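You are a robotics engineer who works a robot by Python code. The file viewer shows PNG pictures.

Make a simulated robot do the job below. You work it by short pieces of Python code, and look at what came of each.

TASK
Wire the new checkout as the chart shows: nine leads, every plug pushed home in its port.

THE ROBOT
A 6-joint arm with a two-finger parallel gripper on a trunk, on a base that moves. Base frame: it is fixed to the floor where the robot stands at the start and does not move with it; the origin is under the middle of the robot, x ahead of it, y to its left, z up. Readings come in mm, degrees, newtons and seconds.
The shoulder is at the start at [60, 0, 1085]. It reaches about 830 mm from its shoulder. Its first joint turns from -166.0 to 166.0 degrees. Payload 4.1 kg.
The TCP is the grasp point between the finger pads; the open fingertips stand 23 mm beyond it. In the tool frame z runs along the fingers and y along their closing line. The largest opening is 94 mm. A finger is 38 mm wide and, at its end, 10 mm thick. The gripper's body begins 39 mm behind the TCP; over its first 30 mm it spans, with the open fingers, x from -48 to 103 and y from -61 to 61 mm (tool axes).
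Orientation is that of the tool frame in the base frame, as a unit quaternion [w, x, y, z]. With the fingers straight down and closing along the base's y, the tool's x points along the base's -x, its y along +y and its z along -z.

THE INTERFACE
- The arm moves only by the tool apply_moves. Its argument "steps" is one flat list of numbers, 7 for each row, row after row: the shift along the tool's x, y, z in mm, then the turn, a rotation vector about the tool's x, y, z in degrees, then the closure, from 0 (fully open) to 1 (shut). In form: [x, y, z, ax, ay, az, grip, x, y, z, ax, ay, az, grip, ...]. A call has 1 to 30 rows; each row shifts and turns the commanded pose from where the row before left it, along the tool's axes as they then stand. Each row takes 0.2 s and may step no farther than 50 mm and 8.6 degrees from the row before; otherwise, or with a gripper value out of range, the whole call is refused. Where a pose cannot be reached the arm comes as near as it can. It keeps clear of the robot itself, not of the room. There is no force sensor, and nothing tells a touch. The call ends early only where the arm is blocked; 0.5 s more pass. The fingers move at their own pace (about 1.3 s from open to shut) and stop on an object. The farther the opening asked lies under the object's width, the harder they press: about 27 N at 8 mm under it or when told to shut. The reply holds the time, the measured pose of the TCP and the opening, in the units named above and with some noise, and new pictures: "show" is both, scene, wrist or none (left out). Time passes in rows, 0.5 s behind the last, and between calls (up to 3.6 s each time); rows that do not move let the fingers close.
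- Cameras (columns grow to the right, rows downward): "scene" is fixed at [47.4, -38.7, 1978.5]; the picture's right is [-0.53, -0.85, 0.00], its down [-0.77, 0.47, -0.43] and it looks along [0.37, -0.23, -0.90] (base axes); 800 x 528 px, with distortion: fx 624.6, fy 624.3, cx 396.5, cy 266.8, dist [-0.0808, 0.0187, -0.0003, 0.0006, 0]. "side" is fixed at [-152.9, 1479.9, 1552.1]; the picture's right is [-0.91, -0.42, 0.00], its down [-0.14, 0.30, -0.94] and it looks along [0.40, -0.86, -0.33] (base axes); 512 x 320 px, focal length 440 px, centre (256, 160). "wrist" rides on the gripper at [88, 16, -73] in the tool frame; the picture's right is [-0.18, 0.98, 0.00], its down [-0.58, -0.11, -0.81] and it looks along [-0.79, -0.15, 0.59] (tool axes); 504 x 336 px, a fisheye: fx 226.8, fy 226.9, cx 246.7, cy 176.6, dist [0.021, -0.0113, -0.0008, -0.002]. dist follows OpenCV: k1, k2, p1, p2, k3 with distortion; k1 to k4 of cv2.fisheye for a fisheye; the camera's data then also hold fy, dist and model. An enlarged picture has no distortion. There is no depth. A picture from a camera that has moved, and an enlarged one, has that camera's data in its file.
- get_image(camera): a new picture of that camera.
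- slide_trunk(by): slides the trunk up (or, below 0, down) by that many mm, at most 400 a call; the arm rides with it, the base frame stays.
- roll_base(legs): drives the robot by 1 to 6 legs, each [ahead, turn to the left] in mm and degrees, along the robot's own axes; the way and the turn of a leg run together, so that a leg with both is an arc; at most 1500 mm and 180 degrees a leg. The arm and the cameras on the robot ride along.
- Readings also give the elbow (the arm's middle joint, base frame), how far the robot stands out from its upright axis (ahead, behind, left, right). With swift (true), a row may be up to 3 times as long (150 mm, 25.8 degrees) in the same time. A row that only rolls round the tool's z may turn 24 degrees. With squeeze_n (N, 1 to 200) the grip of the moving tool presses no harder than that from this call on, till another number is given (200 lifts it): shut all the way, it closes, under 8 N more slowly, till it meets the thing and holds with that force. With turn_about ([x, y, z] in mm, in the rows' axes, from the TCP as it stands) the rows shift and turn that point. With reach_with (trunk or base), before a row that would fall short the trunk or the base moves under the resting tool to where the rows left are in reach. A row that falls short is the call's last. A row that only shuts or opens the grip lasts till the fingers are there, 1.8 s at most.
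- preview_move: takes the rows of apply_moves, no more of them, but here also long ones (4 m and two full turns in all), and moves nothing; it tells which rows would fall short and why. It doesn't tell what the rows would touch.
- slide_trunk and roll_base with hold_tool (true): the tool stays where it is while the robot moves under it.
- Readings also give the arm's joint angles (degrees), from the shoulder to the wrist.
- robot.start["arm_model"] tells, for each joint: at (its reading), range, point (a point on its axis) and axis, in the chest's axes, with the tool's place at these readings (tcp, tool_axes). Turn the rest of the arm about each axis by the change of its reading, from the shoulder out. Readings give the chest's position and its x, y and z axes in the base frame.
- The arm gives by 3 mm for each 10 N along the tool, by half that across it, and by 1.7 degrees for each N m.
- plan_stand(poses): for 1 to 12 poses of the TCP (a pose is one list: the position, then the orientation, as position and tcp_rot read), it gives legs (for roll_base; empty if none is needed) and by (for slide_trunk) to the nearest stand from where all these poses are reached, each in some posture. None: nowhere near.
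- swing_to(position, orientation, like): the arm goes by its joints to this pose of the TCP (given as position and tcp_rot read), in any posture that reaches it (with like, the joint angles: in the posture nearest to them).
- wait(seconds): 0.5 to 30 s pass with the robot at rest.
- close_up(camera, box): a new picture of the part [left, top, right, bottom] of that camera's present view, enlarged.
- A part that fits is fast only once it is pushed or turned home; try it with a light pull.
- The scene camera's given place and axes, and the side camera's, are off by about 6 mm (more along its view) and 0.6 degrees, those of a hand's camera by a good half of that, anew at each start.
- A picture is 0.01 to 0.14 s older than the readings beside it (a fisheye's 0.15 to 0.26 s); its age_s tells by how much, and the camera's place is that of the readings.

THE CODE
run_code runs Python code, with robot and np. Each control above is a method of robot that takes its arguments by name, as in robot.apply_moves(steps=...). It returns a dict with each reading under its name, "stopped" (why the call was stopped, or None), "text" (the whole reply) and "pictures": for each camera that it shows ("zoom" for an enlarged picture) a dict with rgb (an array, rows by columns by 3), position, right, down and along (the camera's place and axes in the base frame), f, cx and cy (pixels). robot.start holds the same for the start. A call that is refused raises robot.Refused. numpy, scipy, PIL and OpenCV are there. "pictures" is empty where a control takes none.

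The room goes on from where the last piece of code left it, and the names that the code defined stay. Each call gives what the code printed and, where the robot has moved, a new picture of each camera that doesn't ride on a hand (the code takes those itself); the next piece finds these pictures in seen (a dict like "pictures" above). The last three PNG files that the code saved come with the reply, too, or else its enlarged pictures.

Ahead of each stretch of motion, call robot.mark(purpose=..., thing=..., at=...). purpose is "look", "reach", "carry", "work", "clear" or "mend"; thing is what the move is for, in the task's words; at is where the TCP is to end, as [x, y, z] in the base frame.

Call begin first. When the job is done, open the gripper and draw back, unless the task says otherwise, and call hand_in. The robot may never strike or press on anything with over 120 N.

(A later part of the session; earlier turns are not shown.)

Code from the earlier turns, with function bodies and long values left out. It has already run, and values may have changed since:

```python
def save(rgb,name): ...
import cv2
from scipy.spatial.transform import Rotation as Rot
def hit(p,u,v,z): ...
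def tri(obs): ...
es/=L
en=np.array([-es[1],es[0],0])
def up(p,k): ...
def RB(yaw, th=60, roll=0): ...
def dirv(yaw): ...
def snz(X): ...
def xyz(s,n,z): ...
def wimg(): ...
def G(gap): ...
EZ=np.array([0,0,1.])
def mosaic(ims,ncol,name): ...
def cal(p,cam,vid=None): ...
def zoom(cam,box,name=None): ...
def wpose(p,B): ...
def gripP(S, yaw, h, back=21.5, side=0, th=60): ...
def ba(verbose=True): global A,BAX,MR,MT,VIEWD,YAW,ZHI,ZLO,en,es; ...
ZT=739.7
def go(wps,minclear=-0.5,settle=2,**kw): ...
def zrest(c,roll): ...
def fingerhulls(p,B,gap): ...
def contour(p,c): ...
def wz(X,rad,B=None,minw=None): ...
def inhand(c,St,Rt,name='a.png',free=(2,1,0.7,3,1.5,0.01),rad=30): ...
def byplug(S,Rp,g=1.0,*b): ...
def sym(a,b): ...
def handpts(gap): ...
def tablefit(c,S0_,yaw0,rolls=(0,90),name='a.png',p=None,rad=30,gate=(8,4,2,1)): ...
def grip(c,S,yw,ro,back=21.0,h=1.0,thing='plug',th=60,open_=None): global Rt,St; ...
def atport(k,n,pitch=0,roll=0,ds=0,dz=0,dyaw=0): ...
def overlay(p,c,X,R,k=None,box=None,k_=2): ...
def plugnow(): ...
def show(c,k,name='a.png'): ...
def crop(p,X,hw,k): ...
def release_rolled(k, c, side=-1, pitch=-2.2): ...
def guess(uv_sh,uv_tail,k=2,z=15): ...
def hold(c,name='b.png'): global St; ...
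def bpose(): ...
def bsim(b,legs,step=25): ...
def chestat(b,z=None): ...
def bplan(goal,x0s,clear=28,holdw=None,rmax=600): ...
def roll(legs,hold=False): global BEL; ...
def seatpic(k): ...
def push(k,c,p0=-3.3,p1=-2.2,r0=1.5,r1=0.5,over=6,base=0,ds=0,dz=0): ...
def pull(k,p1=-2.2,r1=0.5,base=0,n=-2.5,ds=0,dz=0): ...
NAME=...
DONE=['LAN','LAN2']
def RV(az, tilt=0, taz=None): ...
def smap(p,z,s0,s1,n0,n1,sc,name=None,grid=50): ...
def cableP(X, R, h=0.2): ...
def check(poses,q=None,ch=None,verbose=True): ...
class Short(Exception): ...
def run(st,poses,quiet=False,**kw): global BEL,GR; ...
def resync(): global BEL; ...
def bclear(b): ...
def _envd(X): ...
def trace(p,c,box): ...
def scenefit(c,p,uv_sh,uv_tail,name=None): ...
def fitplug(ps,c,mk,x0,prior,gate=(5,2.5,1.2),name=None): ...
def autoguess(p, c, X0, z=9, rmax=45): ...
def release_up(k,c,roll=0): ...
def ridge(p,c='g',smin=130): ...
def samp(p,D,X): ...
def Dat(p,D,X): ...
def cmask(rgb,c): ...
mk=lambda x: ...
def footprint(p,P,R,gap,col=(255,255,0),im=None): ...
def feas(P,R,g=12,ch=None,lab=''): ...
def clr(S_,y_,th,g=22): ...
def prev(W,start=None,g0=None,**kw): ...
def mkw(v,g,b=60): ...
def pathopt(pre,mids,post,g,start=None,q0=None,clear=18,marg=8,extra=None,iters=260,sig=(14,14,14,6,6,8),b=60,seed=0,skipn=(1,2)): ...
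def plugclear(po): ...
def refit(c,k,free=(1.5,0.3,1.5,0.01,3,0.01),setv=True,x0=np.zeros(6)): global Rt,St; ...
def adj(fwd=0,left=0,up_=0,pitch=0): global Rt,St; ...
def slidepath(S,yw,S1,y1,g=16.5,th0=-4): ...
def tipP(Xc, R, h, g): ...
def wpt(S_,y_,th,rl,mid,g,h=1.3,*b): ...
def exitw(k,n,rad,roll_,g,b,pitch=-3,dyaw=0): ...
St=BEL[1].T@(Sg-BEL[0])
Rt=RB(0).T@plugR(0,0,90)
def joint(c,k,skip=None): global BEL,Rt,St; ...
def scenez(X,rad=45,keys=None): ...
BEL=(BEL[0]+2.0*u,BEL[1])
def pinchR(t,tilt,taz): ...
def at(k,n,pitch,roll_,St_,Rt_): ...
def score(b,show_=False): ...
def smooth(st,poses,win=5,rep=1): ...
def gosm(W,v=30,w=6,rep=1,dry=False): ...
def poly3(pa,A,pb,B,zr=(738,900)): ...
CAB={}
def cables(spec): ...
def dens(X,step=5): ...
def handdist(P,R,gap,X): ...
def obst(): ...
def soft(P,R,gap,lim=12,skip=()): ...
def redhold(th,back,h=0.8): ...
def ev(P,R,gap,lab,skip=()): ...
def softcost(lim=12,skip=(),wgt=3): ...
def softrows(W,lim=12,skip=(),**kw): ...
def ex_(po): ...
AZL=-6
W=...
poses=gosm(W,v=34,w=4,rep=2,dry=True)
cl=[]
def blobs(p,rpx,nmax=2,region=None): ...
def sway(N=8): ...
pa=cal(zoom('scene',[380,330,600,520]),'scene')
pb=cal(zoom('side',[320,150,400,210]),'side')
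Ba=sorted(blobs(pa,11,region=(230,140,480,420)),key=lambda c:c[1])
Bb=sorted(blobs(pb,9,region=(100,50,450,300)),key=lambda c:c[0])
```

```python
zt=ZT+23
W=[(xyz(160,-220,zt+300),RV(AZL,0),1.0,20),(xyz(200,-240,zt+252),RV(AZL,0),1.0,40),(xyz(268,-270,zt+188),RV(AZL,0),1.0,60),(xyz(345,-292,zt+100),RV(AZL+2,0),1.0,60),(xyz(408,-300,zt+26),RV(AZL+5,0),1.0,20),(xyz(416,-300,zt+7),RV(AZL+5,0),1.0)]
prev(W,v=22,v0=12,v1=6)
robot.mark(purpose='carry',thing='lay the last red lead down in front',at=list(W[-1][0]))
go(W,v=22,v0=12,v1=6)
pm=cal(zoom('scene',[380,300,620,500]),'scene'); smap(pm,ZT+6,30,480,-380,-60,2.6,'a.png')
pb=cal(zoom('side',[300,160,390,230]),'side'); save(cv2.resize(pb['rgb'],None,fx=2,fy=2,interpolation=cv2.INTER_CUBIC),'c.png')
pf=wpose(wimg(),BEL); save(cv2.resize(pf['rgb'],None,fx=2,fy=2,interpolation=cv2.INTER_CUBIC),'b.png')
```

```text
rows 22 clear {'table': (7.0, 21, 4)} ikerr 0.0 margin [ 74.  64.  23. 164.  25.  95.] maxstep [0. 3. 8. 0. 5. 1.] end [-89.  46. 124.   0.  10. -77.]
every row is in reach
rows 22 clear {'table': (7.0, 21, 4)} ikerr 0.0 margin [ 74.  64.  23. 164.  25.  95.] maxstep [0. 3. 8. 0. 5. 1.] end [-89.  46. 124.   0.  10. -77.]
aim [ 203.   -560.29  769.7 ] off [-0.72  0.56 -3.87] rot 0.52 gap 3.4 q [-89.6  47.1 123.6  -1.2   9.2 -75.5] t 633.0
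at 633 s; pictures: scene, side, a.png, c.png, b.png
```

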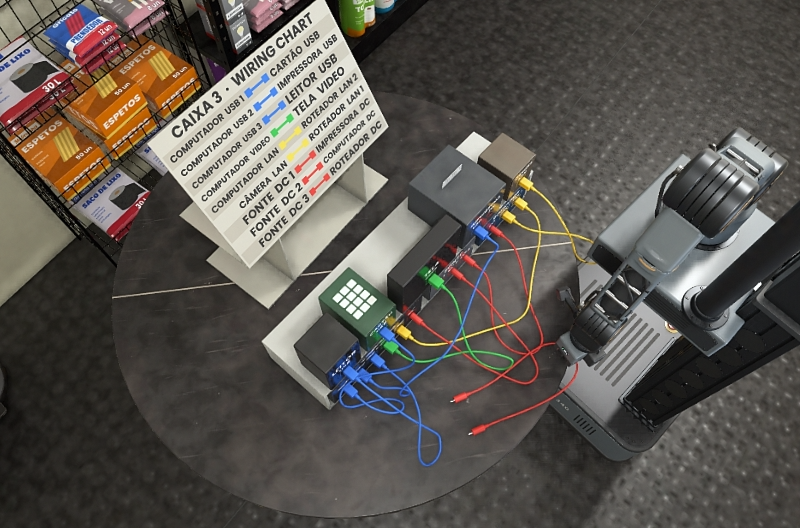

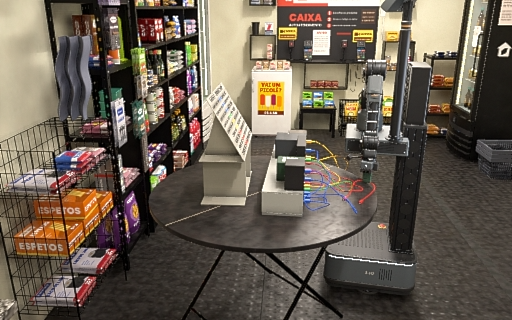

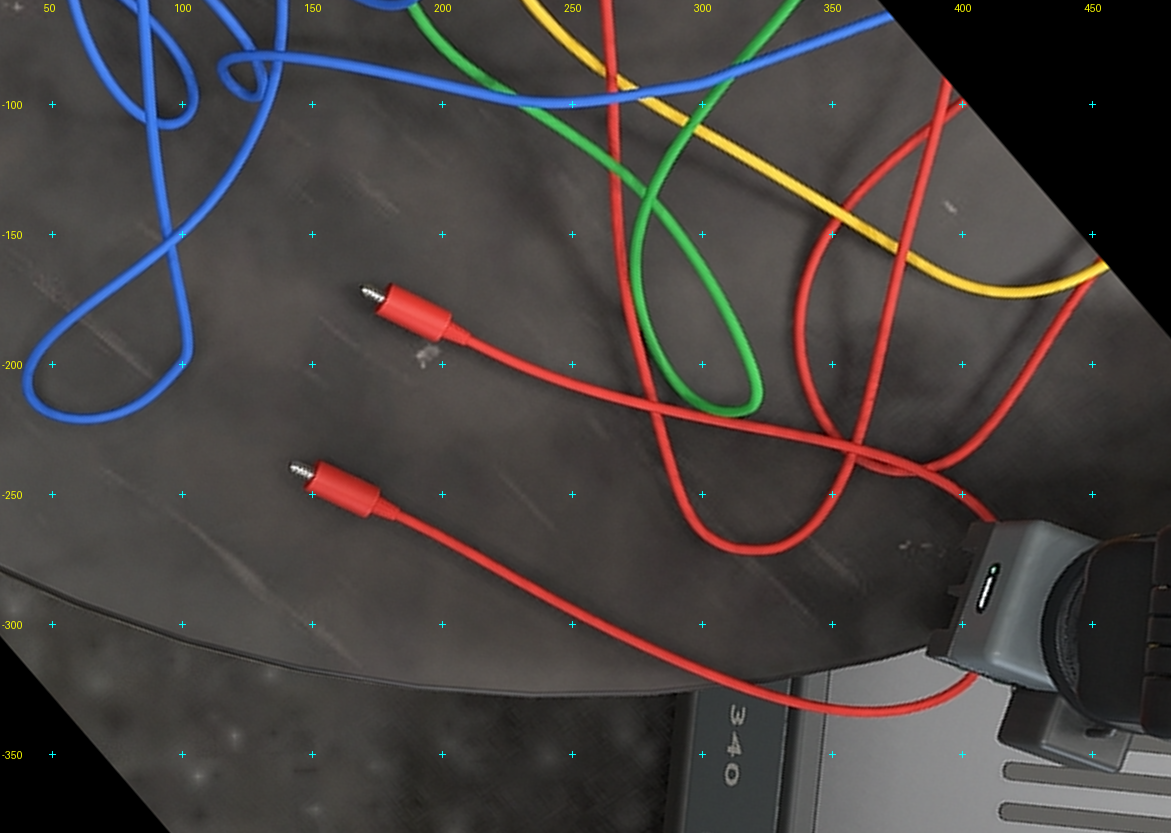

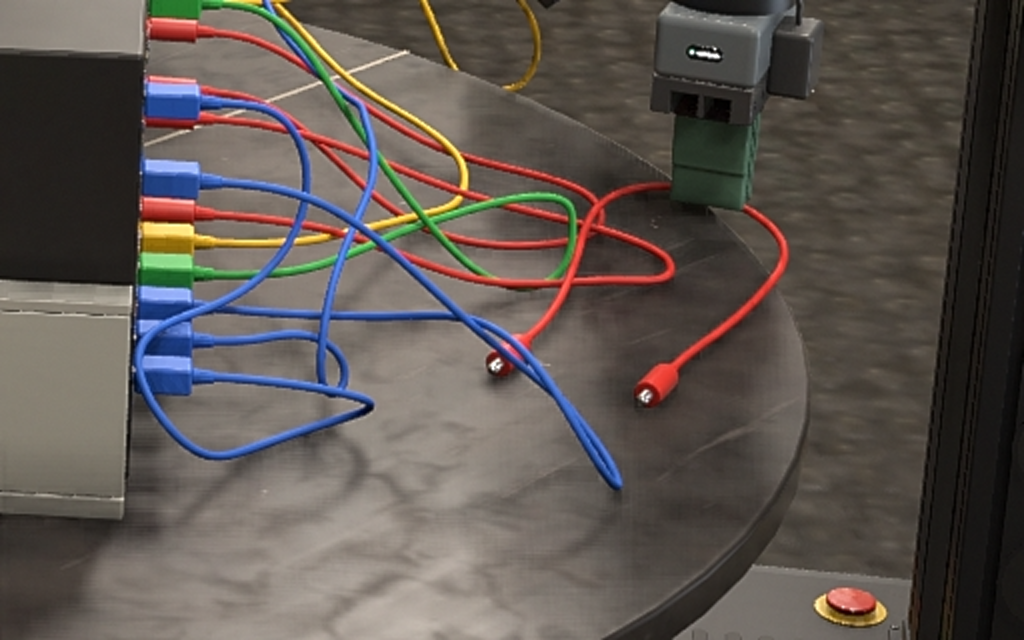

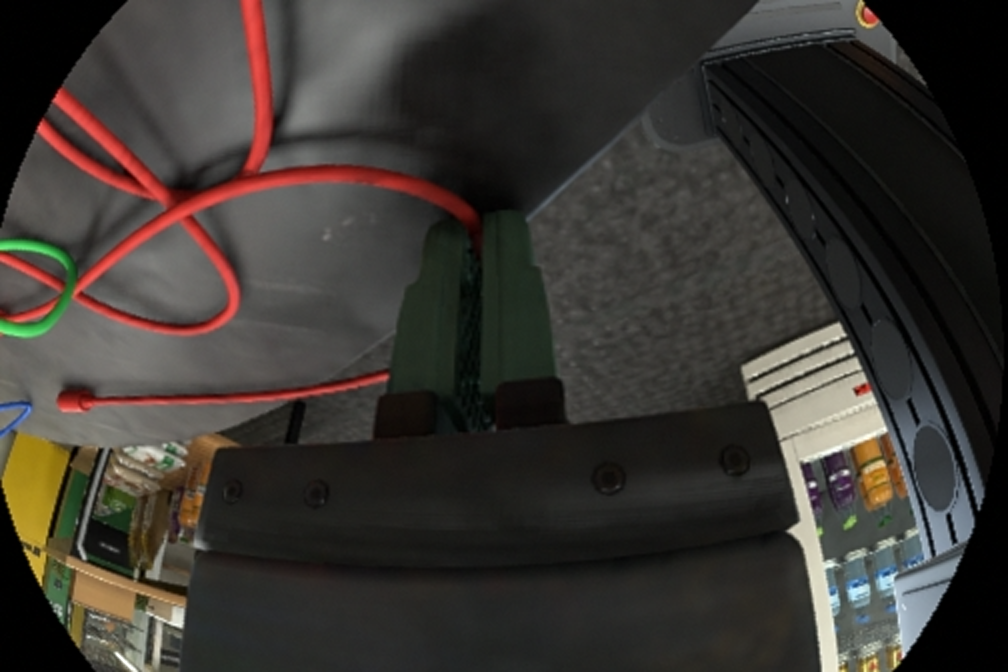

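```python
PL={}
for nm_,X0 in[('in',xyz(190,-180,746)),('out',xyz(162,-248,746))]:
    ps=scenez(X0); S_,y_=autoguess(ps,'r',X0); S_,y_,_=tablefit('r',S_,y_,p=up(ps,2),name=None); PL[nm_]=(S_,y_); print(nm_,snz(S_),y_)
S1,y1=PL['in']; yg=y1-6
hov=(gripP(S1,yg,0.5,22,th=57)+[0,0,46],RB(yg,57),G(25))
for dy in(0,-6,-10): ev(gripP(S1,y1+dy,0.5,22,th=57),RB(y1+dy,57),21,'dy %d'%dy)
pre=[(BEL[0]+[0,0,30]-4*es,BEL[1],G(22),15)]
sc_=softcost(15)
mid=pathopt(pre,[(370,-285,845,8,22,0),(280,-235,850,45,45,0)],[hov],G(25),extra=sc_,iters=200,skipn=(2,1),clear=25,marg=12)
W=pre+mid+[hov]; prev(W,g0=G(22),v=34); softrows(W,g0=G(22),v=34)
```

```text
roll 0 [ 249.64 -294.83   81.66] err 0.30 297
in [ 177.64 -174.19  746.2 ] 81.66062261270721
roll 0 [ 176.54 -289.54   82.73] err 0.31 299
out [ 150.18 -242.14  746.2 ] 82.73077796281218
dy 0 [ -84   66   98 -161   42   -6] m 3 {'table': 0} {'green': ('body', -21), 'red': ('body', 0)}
dy -6 [ -87   66   97 -150   42  -10] m 14 {'table': 0} {'green': ('body', -21), 'red': ('body', 0)}
dy -10 [ -88   67   96 -143   42  -13] m 21 {'table': 0} {'green': ('body', -18), 'red': ('body', 0)}
cost 546 pen 13 [[372.0, -271.0, 851.0, 14.0, 11.0, 4.0], [233.0, -205.0, 841.0, 49.0, 39.0, 8.0]]
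rows 15 clear {'table': (27.0, 0, 26)} ikerr 0.0 margin [73. 60. 22. 16. 76. 95.] maxstep [ 1.  4.  3. 13.  4.  7.] end [ -87.   58.  102. -148.   39.  -12.]
every row is in reach
0 [ 413. -300.  790.] {}
1 [ 401. -292.  814.] {}
2 [ 384. -280.  834.] {}
3 [ 365. -268.  846.] {}
4 [ 343. -257.  849.] {}
5 [ 319. -246.  847.] {}
6 [ 295. -234.  846.] {}
7 [ 271. -223.  844.] {}
8 [ 249. -212.  841.] {}
9 [ 234. -205.  838.] {}
10 [ 224. -200.  832.] {}
11 [ 217. -197.  826.] {}
12 [ 211. -194.  821.] {}
13 [ 206. -192.  817.] {}
14 [ 204. -191.  815.] {'green': ('body', 12)}
at 633 s; pictures: scene, side, 2471_zoom.png, 2473_zoom.png
```

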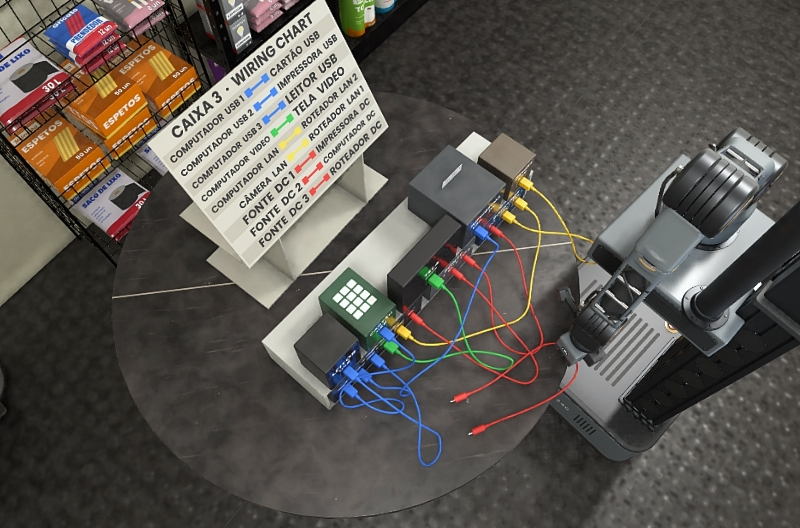

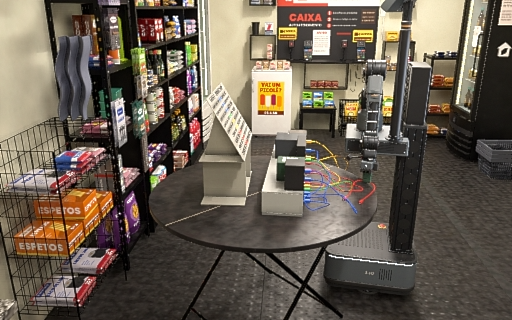

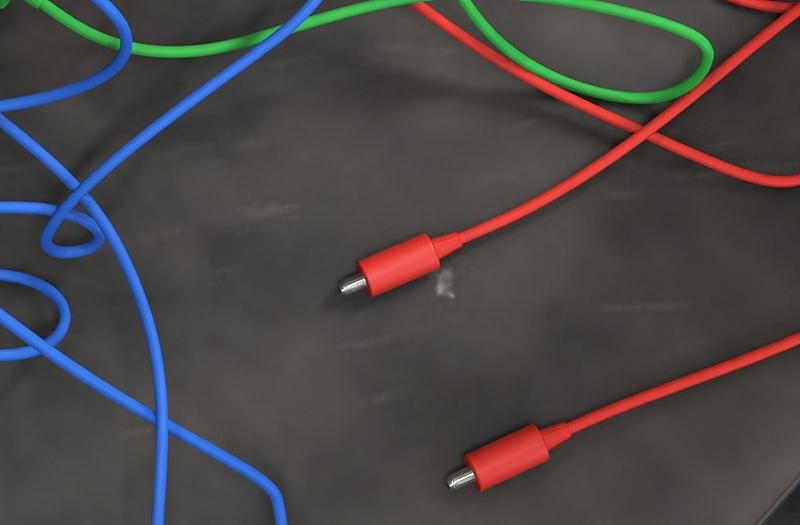

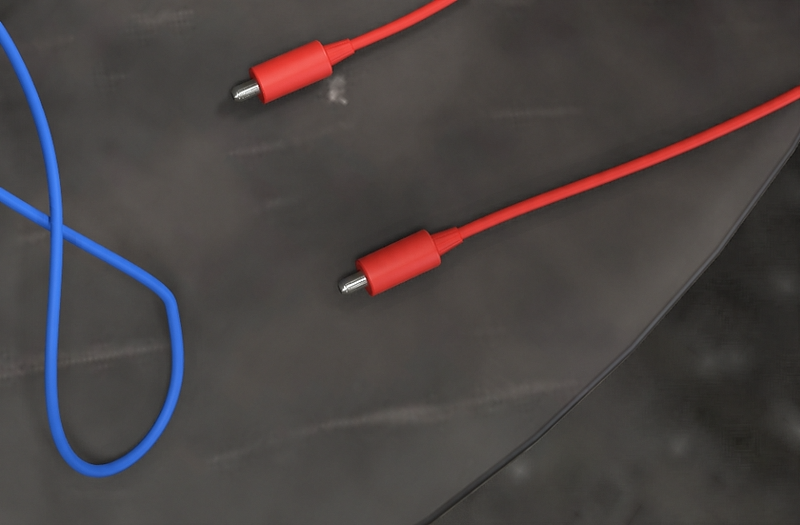

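```python
robot.mark(purpose='clear',thing='let go of the last red lead',at=list(pre[0][0]))
run(BEL,[(BEL[0],BEL[1],G(8)),(BEL[0],BEL[1],G(22))],quiet=True)
robot.mark(purpose='reach',thing='last red lead, first plug',at=list(hov[0]))
go(W,v=34,v0=10); resync()
S,yw,ro=tablefit('r',S1,y1); print(snz(S),yw)
save(wimg()['rgb'],'b.png')
pb=cal(zoom('side',[300,150,390,230]),'side'); save(cv2.resize(pb['rgb'],None,fx=2,fy=2,interpolation=cv2.INTER_CUBIC),'c.png')
```

```text
rows 15 clear {'table': (23.5, 0, 26)} ikerr 0.0 margin [73. 60. 22. 16. 76. 95.] maxstep [ 1.  4.  3. 14.  4.  7.] end [ -87.   58.  102. -148.   39.  -12.]
aim [ 241.98 -324.81  814.66] off [ 0.39  0.77 -2.18] rot 0.40 gap 23.8 q [ -86.7   59.1  101.3 -148.1   39.8  -12.1] t 637.7
roll 0 [ 249.25 -293.21   80.17] err 0.09 245
[ 175.98 -174.06  746.2 ] 80.17407966016147
at 638 s; pictures: scene, side, a.png, b.png, c.png
```

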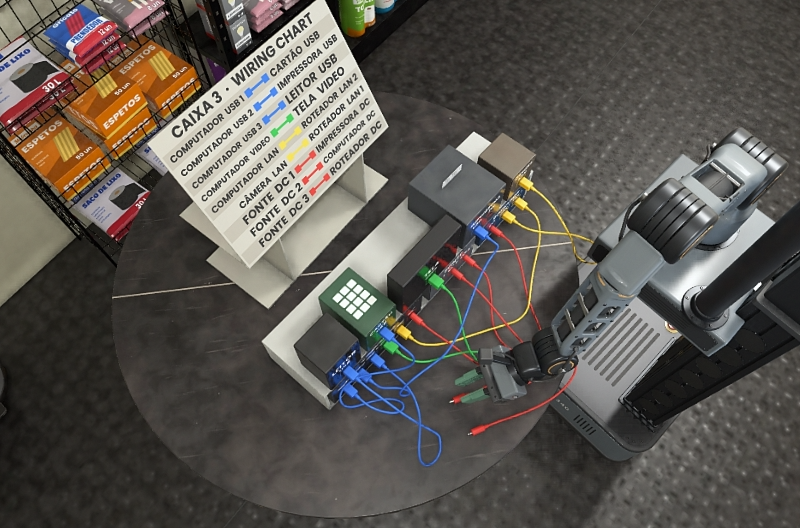

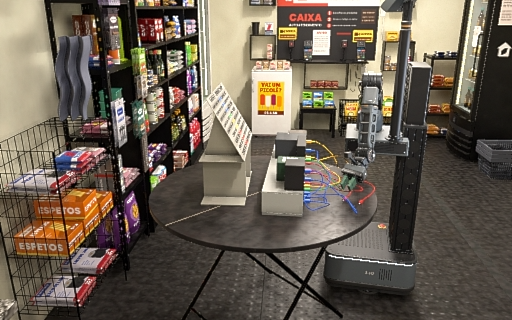

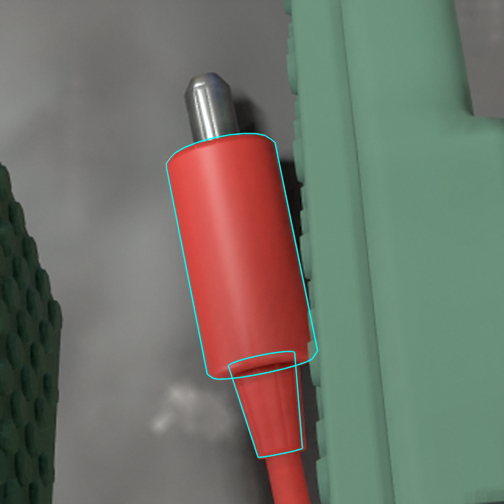

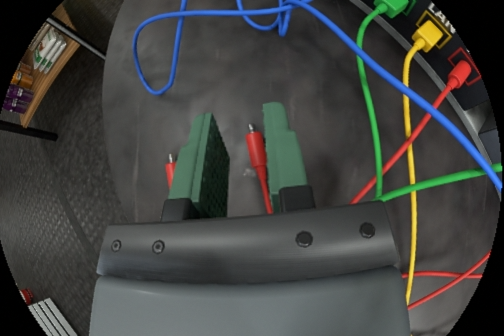

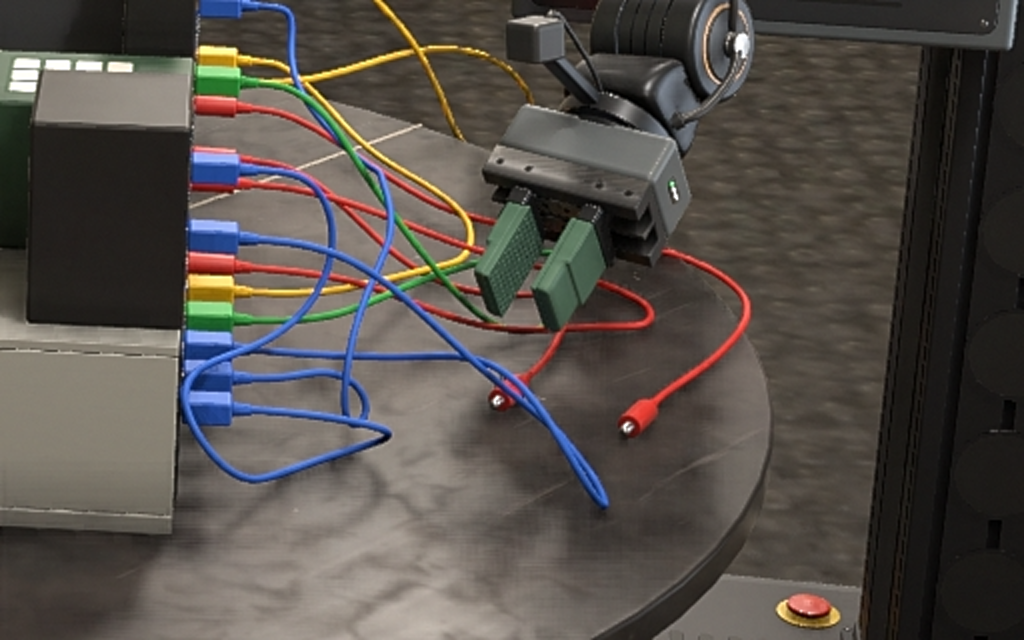

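```python
grip('r',S+0.8*dirv(yw-90),yw-4,0,back=21.5,h=0.5,thing='last red lead, first plug',th=58,open_=21)
hold('r'); St[1]=0; print(RB(0,58)@St)
k='IDC'; RL=-10
pre=[(BEL[0]+[0,0,50],BEL[1],1.0,30)]
post=[byplug(*atport(k,-62,1,RL,dz=12,ds=-12),1.0,35),byplug(*atport(k,-16,1.0,RL))]
sc_=softcost(18)
def ex2(po):
    X=po[0]+po[1]@St; R_=po[1]@Rt; pts=np.array([X+R_[:,0]*t for t in(9,-10,-30)]); O=np.vstack([o[0] for o in obst().values()])
    d=np.linalg.norm(pts[:,None]-O[None],axis=2).min(); return sc_(po)+plugclear(po)+3*max(0,25-d)
mid=pathopt(pre,[(235,-175,890,60,58,0),(370,-135,935,38,58,-5)],post,1.0,extra=ex2,iters=60,skipn=(2,3),clear=22,sig=(6,6,6,4,4,4))
W=pre+mid+post; prev(W,v=30,v0=12,v1=6); softrows(W,v=30,v0=12,v1=6)
```

```text
rows 5 clear {'table': (0.5, 4, 0)} ikerr 0.0 margin [ 77.  51.  47.  13.  72. 161.] maxstep [0. 2. 1. 1. 1. 1.] end [ -86.   67.   97. -151.   43.   -9.]
aim [ 242.65 -323.39  768.5 ] off [ 1.    0.03 -0.53] rot 0.30 gap 21.5 q [ -86.4   66.7   96.8 -151.4   43.1   -9.6] t 639.2
aim [ 242.65 -323.39  768.5 ] off [ 0.86  0.36 -0.44] rot 0.31 gap 11.5 q [ -86.4   66.7   96.7 -151.4   43.1   -9.6] t 640.4
in hand: fwd,left,up,yaw,pitch,roll [-0.79 -0.    0.11 -0.   -0.    0.  ] err 0.23 185 shoulder [ 30.91  -0.   -21.09]
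[ 30.15   0.   -22.16]
cost 597 pen 54 [[250.0, -175.0, 872.0, 65.0, 60.0, -5.0], [370.0, -131.0, 919.0, 39.0, 72.0, -5.0]]
rows 16 clear {'table': (17.9, 0, 0), 'rack': (17.0, 15, 9)} ikerr 0.0 margin [ 76.  54.  12.  13.  50. 147.] maxstep [4. 5. 4. 7. 5. 4.] end [ -69.   36.  133. -104.   56.  -24.]
every row is in reach
0 [ 203. -190.  786.] {'green': ('body', -9)}
1 [ 205. -189.  813.] {'green': ('body', 9)}
2 [ 220. -184.  838.] {}
3 [ 239. -178.  858.] {}
4 [ 262. -170.  875.] {}
5 [ 287. -161.  886.] {}
6 [ 313. -152.  896.] {}
7 [ 339. -142.  906.] {}
8 [ 366. -133.  913.] {}
9 [ 393. -123.  916.] {}
10 [ 420. -114.  917.] {}
11 [ 448. -104.  916.] {}
12 [475. -93. 914.] {}
13 [488. -72. 909.] {}
14 [492. -56. 905.] {}
15 [495. -47. 902.] {}
at 640 s; pictures: scene, side, b.png
```

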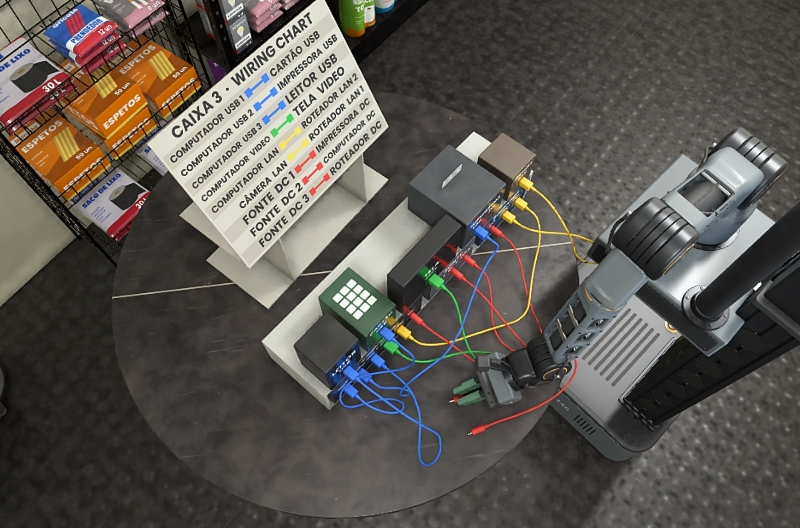

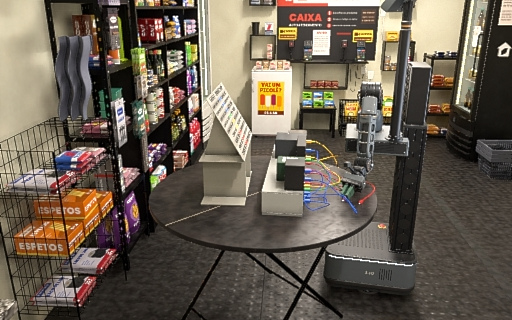

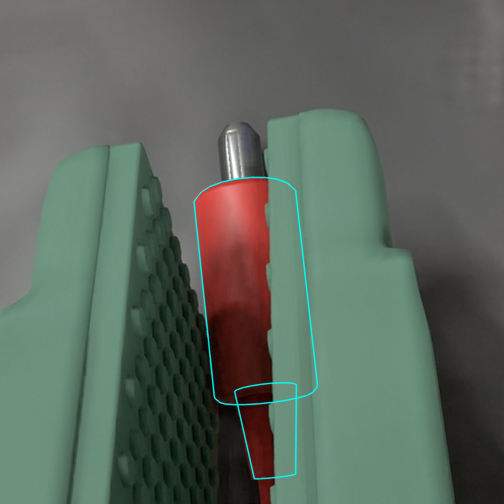

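```python
W=pre+[mkw([245,-176,878,62,58,-2],1.0),mkw([370,-138,926,38,60,-6],1.0)]+post
robot.mark(purpose='carry',thing='red plug to '+NAME[k],at=list(W[-1][0]))
go(W,v=28,v0=12,v1=6,settle=3); resync()
show('r',k); save(wimg()['rgb'],'c.png')
pm=cal(zoom('scene',[380,240,620,500]),'scene'); smap(pm,ZT+6,30,600,-400,-40,2.2,'b.png')
```

```text
rows 17 clear {'table': (17.7, 0, 0), 'rack': (17.0, 16, 9)} ikerr 0.0 margin [ 76.  54.  12.  13.  57. 145.] maxstep [4. 5. 4. 9. 2. 4.] end [ -69.   36.  133. -104.   56.  -24.]
aim [ 468.45 -557.61  902.24] off [2.55 0.85 0.08] rot 0.44 gap 11.5 q [ -68.8   36.   133.1 -104.2   56.6  -24.1] t 644.5
shoulder from port s,n,z [ -0.18 -13.63  -0.26] scene reg [[0.8, 1.8]]
at 645 s; pictures: scene, side, a.png, c.png, b.png
```

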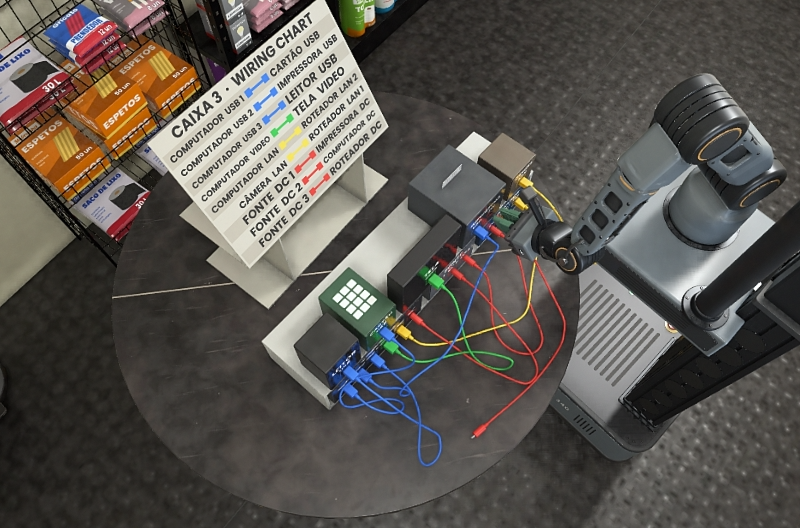

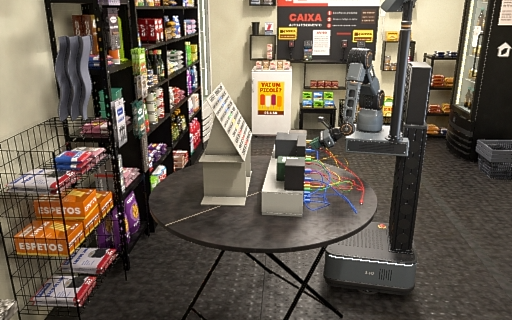

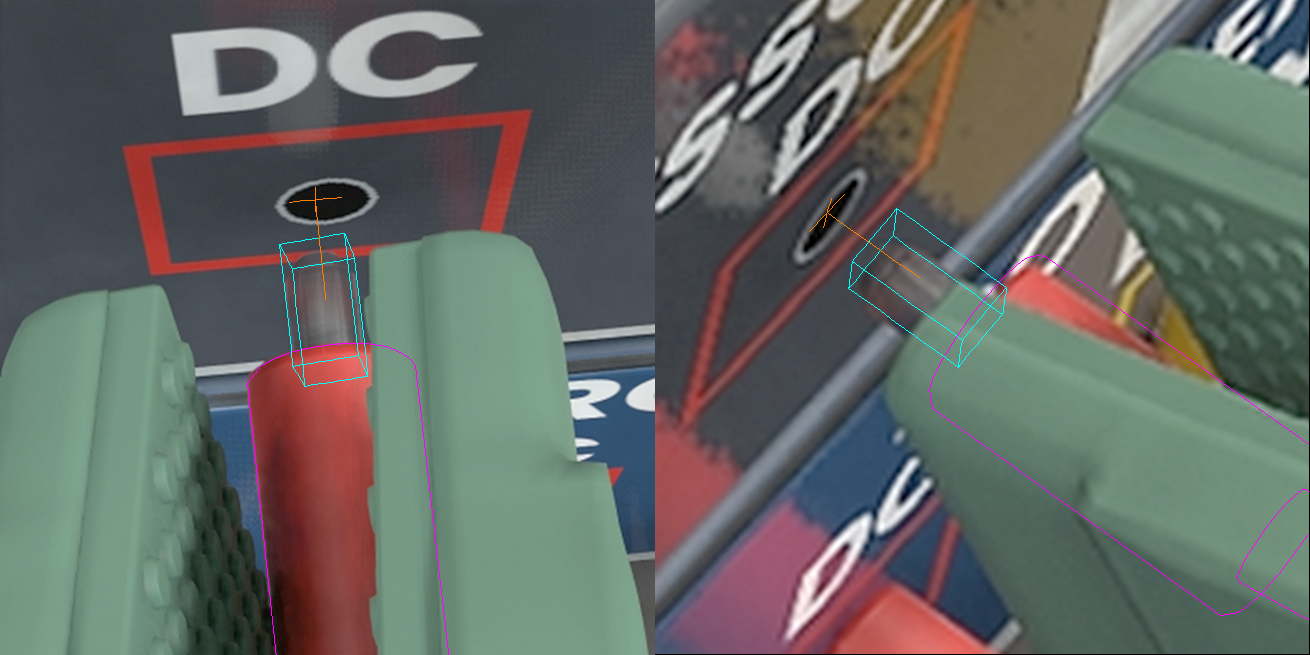

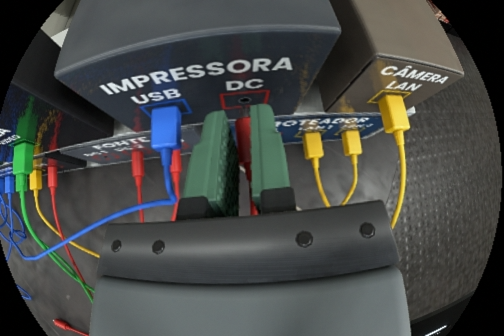

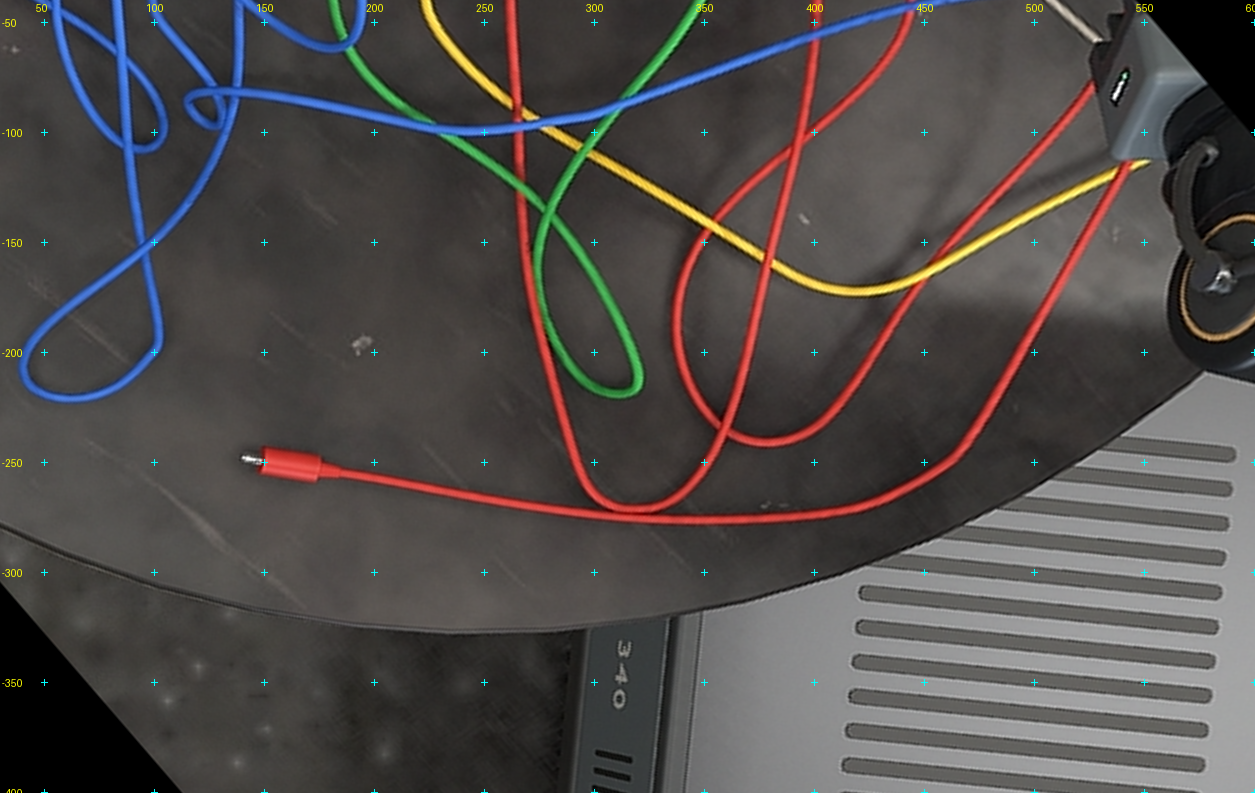

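```python
joint('r',k); show('r',k); print(RB(0,58)@St, Rot.from_matrix(RB(0,58)@Rt).as_euler('ZYX',degrees=True))
```

```text
joint ['DC1', 'IDC'] hand s,n,z [-0.79 -0.11 -0.03] plug fwd,left,up,pitch [ 0.09 -0.08 -0.3   1.02] 199 39 St [ 30.99  -0.08 -21.4 ]
shoulder from port s,n,z [ -0.83 -13.65  -0.58] scene reg [[0.8, 1.9]]
[ 30.23  -0.08 -22.47] [ 0.   -1.02  0.  ]
at 645 s; pictures: a.png
```

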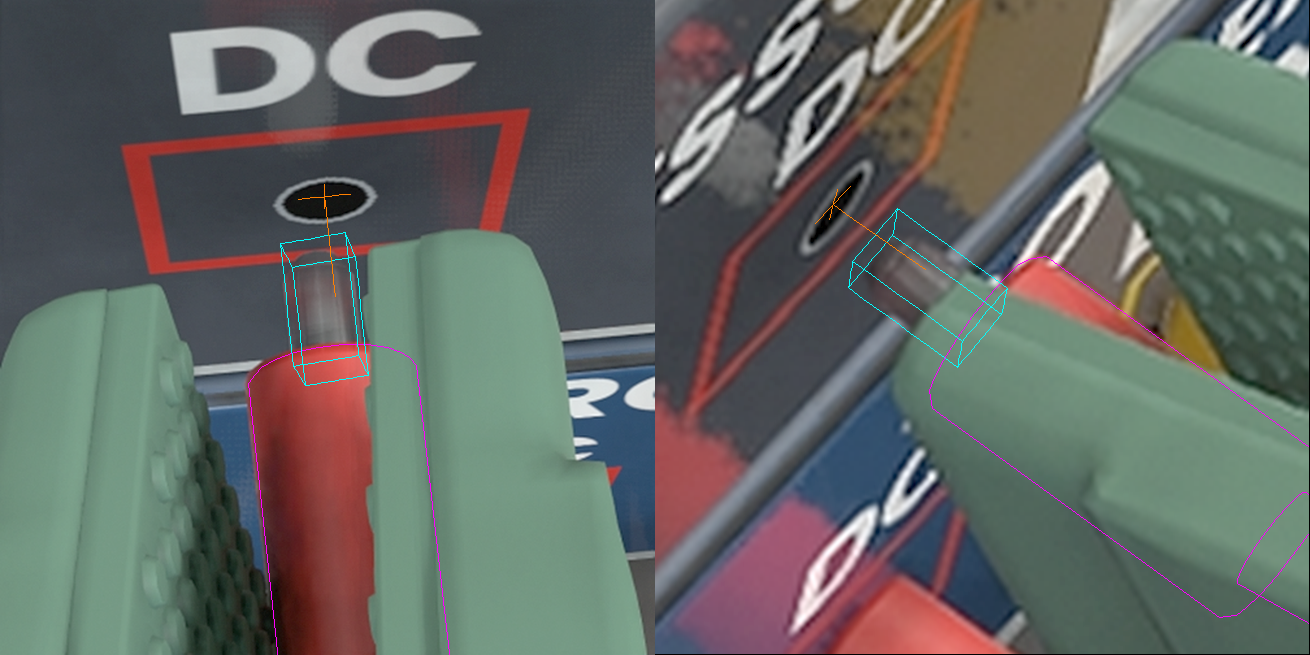

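```python
a,b=push(k,'r',1.5,2.5,0,0,over=6,base=RL,ds=0.2); mosaic([a,b],2,'a.png')
```

```text
rows 7 clear {'rack': (-4.8, 6, 9)} ikerr 0.0 margin [ 96.  81.  14.  58.  59. 147.] maxstep [0. 0. 0. 0. 0. 0.] end [ -66.   37.  131. -106.   56.  -25.]
aim [ 489.14 -550.91  902.13] off [-4.1  -2.25  1.57] rot 0.91 gap 11.5 q [ -66.1   35.9  132.2 -106.2   55.1  -24.5] t 646.4
lag s,n,z 0.9424918658493225 -4.667461470050545 0.5193288944203687
at 646 s; pictures: scene, side, a.png
```

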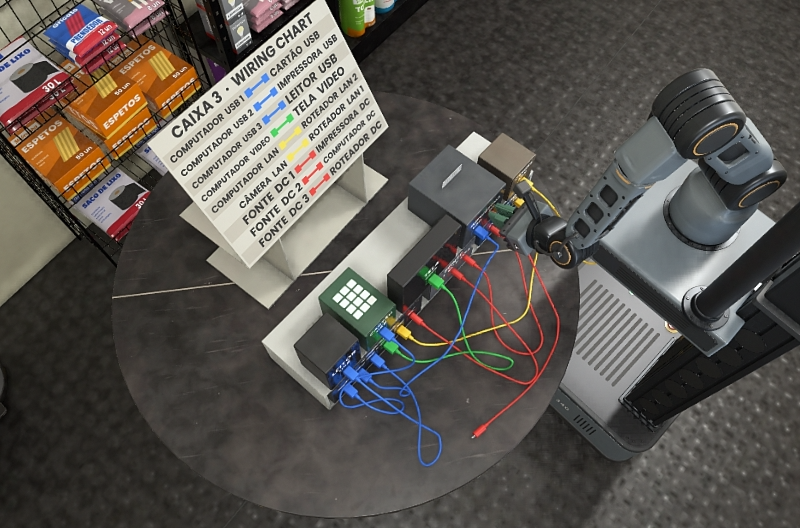

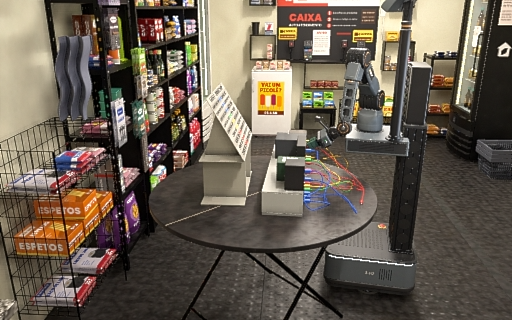

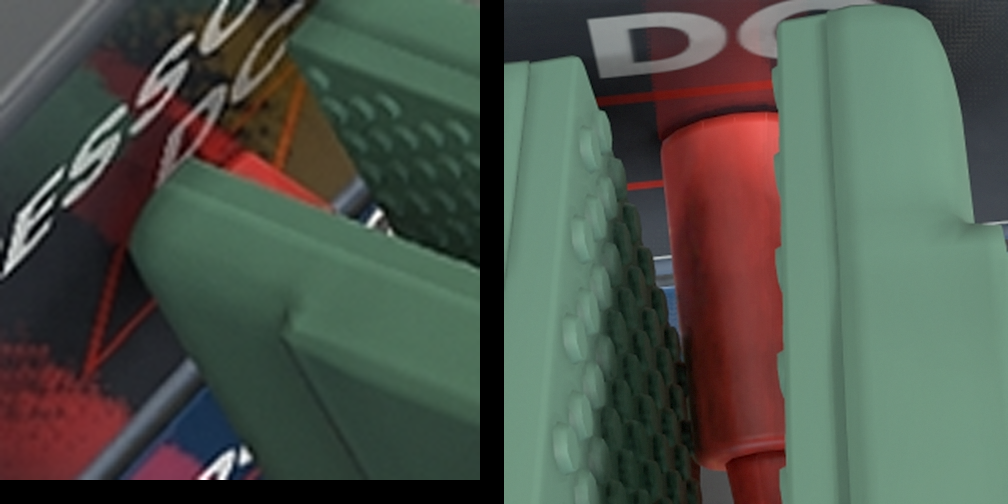

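```python
a,b=pull(k,2.5,0,base=RL,n=-3,ds=0.2); mosaic([a,b],2,'a.png')
X0=xyz(162,-251,746); ps=scenez(X0); S2,y2=autoguess(ps,'r',X0); S2,y2,_=tablefit('r',S2,y2,p=up(ps,2),name='b.png'); print(snz(S2),y2)
for y_ in(84,86,88,90,92):
    for th in(58,62): ev(gripP(S2,y_,0.5,21.5,th=th),RB(y_,th),21,'yaw %d th %d'%(y_,th))
```

```text
rows 4 clear {'rack': (-2.2, 0, 9)} ikerr 0.0 margin [ 97.  81.  15.  58.  59. 148.] maxstep [0. 0. 0. 0. 0. 0.] end [ -67.   36.  132. -105.   56.  -24.]
aim [ 480.57 -553.67  902.13] off [ 3.26 -0.37  1.27] rot 0.59 gap 11.5 q [ -66.7   36.2  132.5 -106.4   56.3  -23.6] t 647.7
came back by 2.1277998550570887
roll 0 [ 169.71 -290.4    98.87] err 0.25 260
[ 148.91 -248.9   746.2 ] 98.87022917025126
yaw 84 th 58 [ -94   68   94 -151   41  -11] m 13 {'table': 0} {}
yaw 84 th 62 [ -94   69   94 -152   47   -9] m 12 {'table': 0} {}
yaw 86 th 58 [ -93   68   94 -155   41   -9] m 9 {'table': 0} {}
yaw 86 th 62 [ -93   69   95 -156   47   -8] m 8 {'table': 0} {}
yaw 88 th 58 [ -92   67   95 -158   41   -8] m 6 {'table': 0} {}
yaw 88 th 62 [ -93   69   95 -159   47   -6] m 5 {'table': 0} {}
yaw 90 th 58 [ -92   67   95 -162   41   -6] m 2 {'table': 0} {}
yaw 90 th 62 [ -92   69   96 -163   47   -5] m 1 {'table': 0} {}
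yaw 92 th 58 [ -91   67   96 -166   41   -5] m -2 {'table': 0} {}
yaw 92 th 62 [ -91   69   96 -166   47   -4] m -2 {'table': 0} {}
at 648 s; pictures: scene, side, a.png, b.png
```

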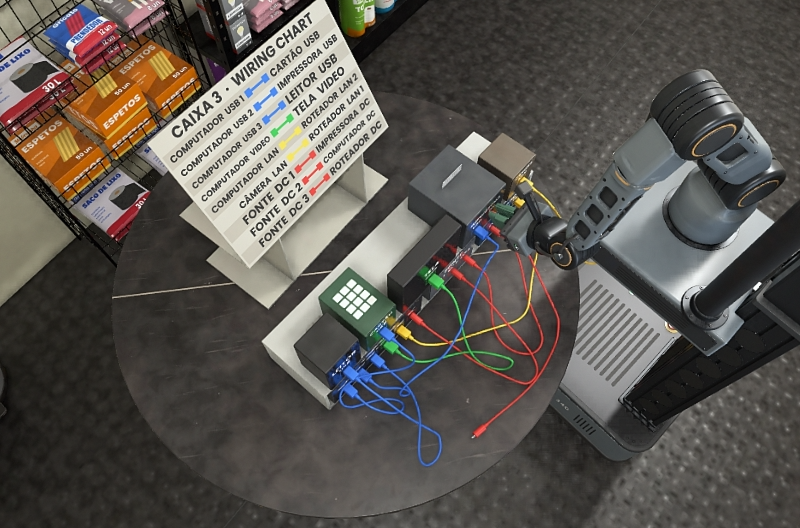

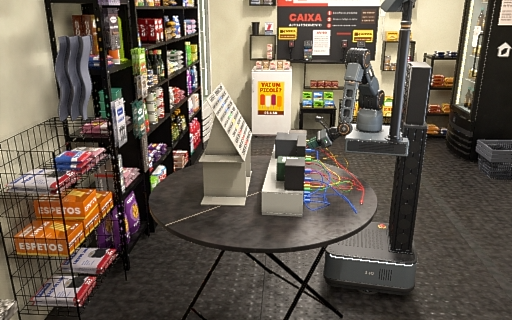

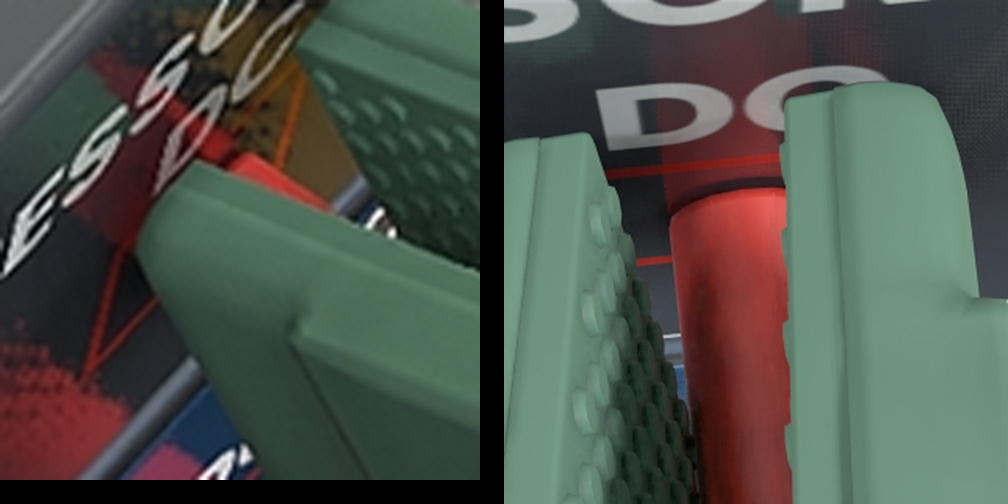

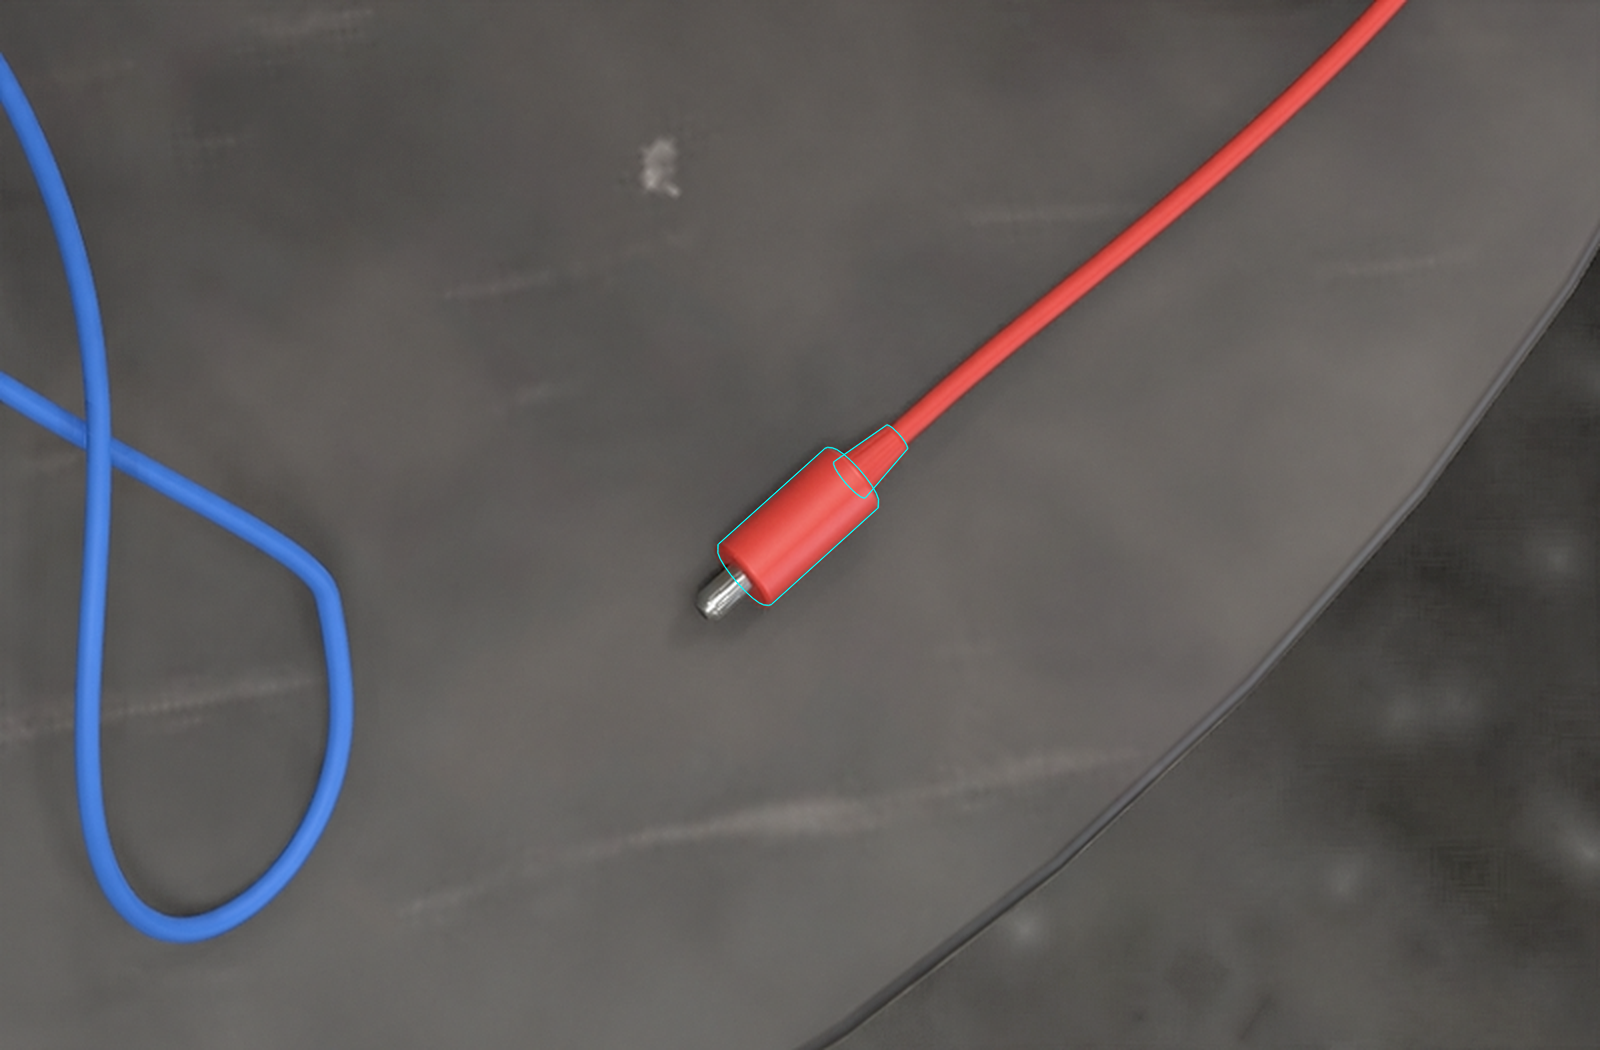

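```python
DONE.append('IDC')
CAB['redC']=np.array([xyz(*v) for v in[(499,-45,881),(497,-90,868),(490,-140,835),(478,-200,785),(460,-248,748)]])
yg=87.5; Sq=S2-21.5*dirv(y2)+21.5*dirv(yg)
hov=(gripP(Sq,yg,0.5,21.5,th=58)+[0,0,44],RB(yg,58),G(26))
P_,R_,_=byplug(*atport(k,-1.2,2,RL))
pre=[(P_+22*EZ-18*en-3*es,R_,G(22),15)]
sc_=softcost(18,skip=('IDC',))
mid=pathopt(pre,[(440,-115,935,30,58,-6),(290,-215,870,65,58,0)],[hov],G(26),start=(P_,R_),extra=sc_,iters=80,skipn=(2,1),clear=22,marg=6,sig=(10,10,10,5,3,4))
W=pre+mid+[hov]; prev(W,start=(P_,R_),g0=G(22),v=38); softrows(W,start=(P_,R_),g0=G(22),v=38)
```

```text
cost 555 pen 12 [[426.0, -94.0, 923.0, 31.0, 57.0, -6.0], [255.0, -209.0, 848.0, 76.0, 61.0, -9.0]]
rows 13 clear {'table': (44.5, 12, 0), 'rack': (16.0, 0, 9)} ikerr 0.0 margin [ 72.  58.  13.   7.  59. 145.] maxstep [4. 3. 5. 7. 4. 3.] end [ -92.   60.  100. -157.   39.   -9.]
every row is in reach
0 [492. -46. 919.] {'IDC': ('fin', 9)}
1 [466. -67. 924.] {}
2 [435. -89. 922.] {}
3 [ 404. -109.  914.] {}
4 [ 377. -128.  902.] {}
5 [ 349. -146.  890.] {}
6 [ 322. -165.  878.] {}
7 [ 294. -183.  865.] {}
8 [ 265. -202.  853.] {}
9 [ 235. -221.  839.] {}
10 [ 208. -238.  826.] {}
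11 [ 190. -249.  817.] {}
12 [ 179. -256.  813.] {}
at 648 s; pictures: scene, side
```

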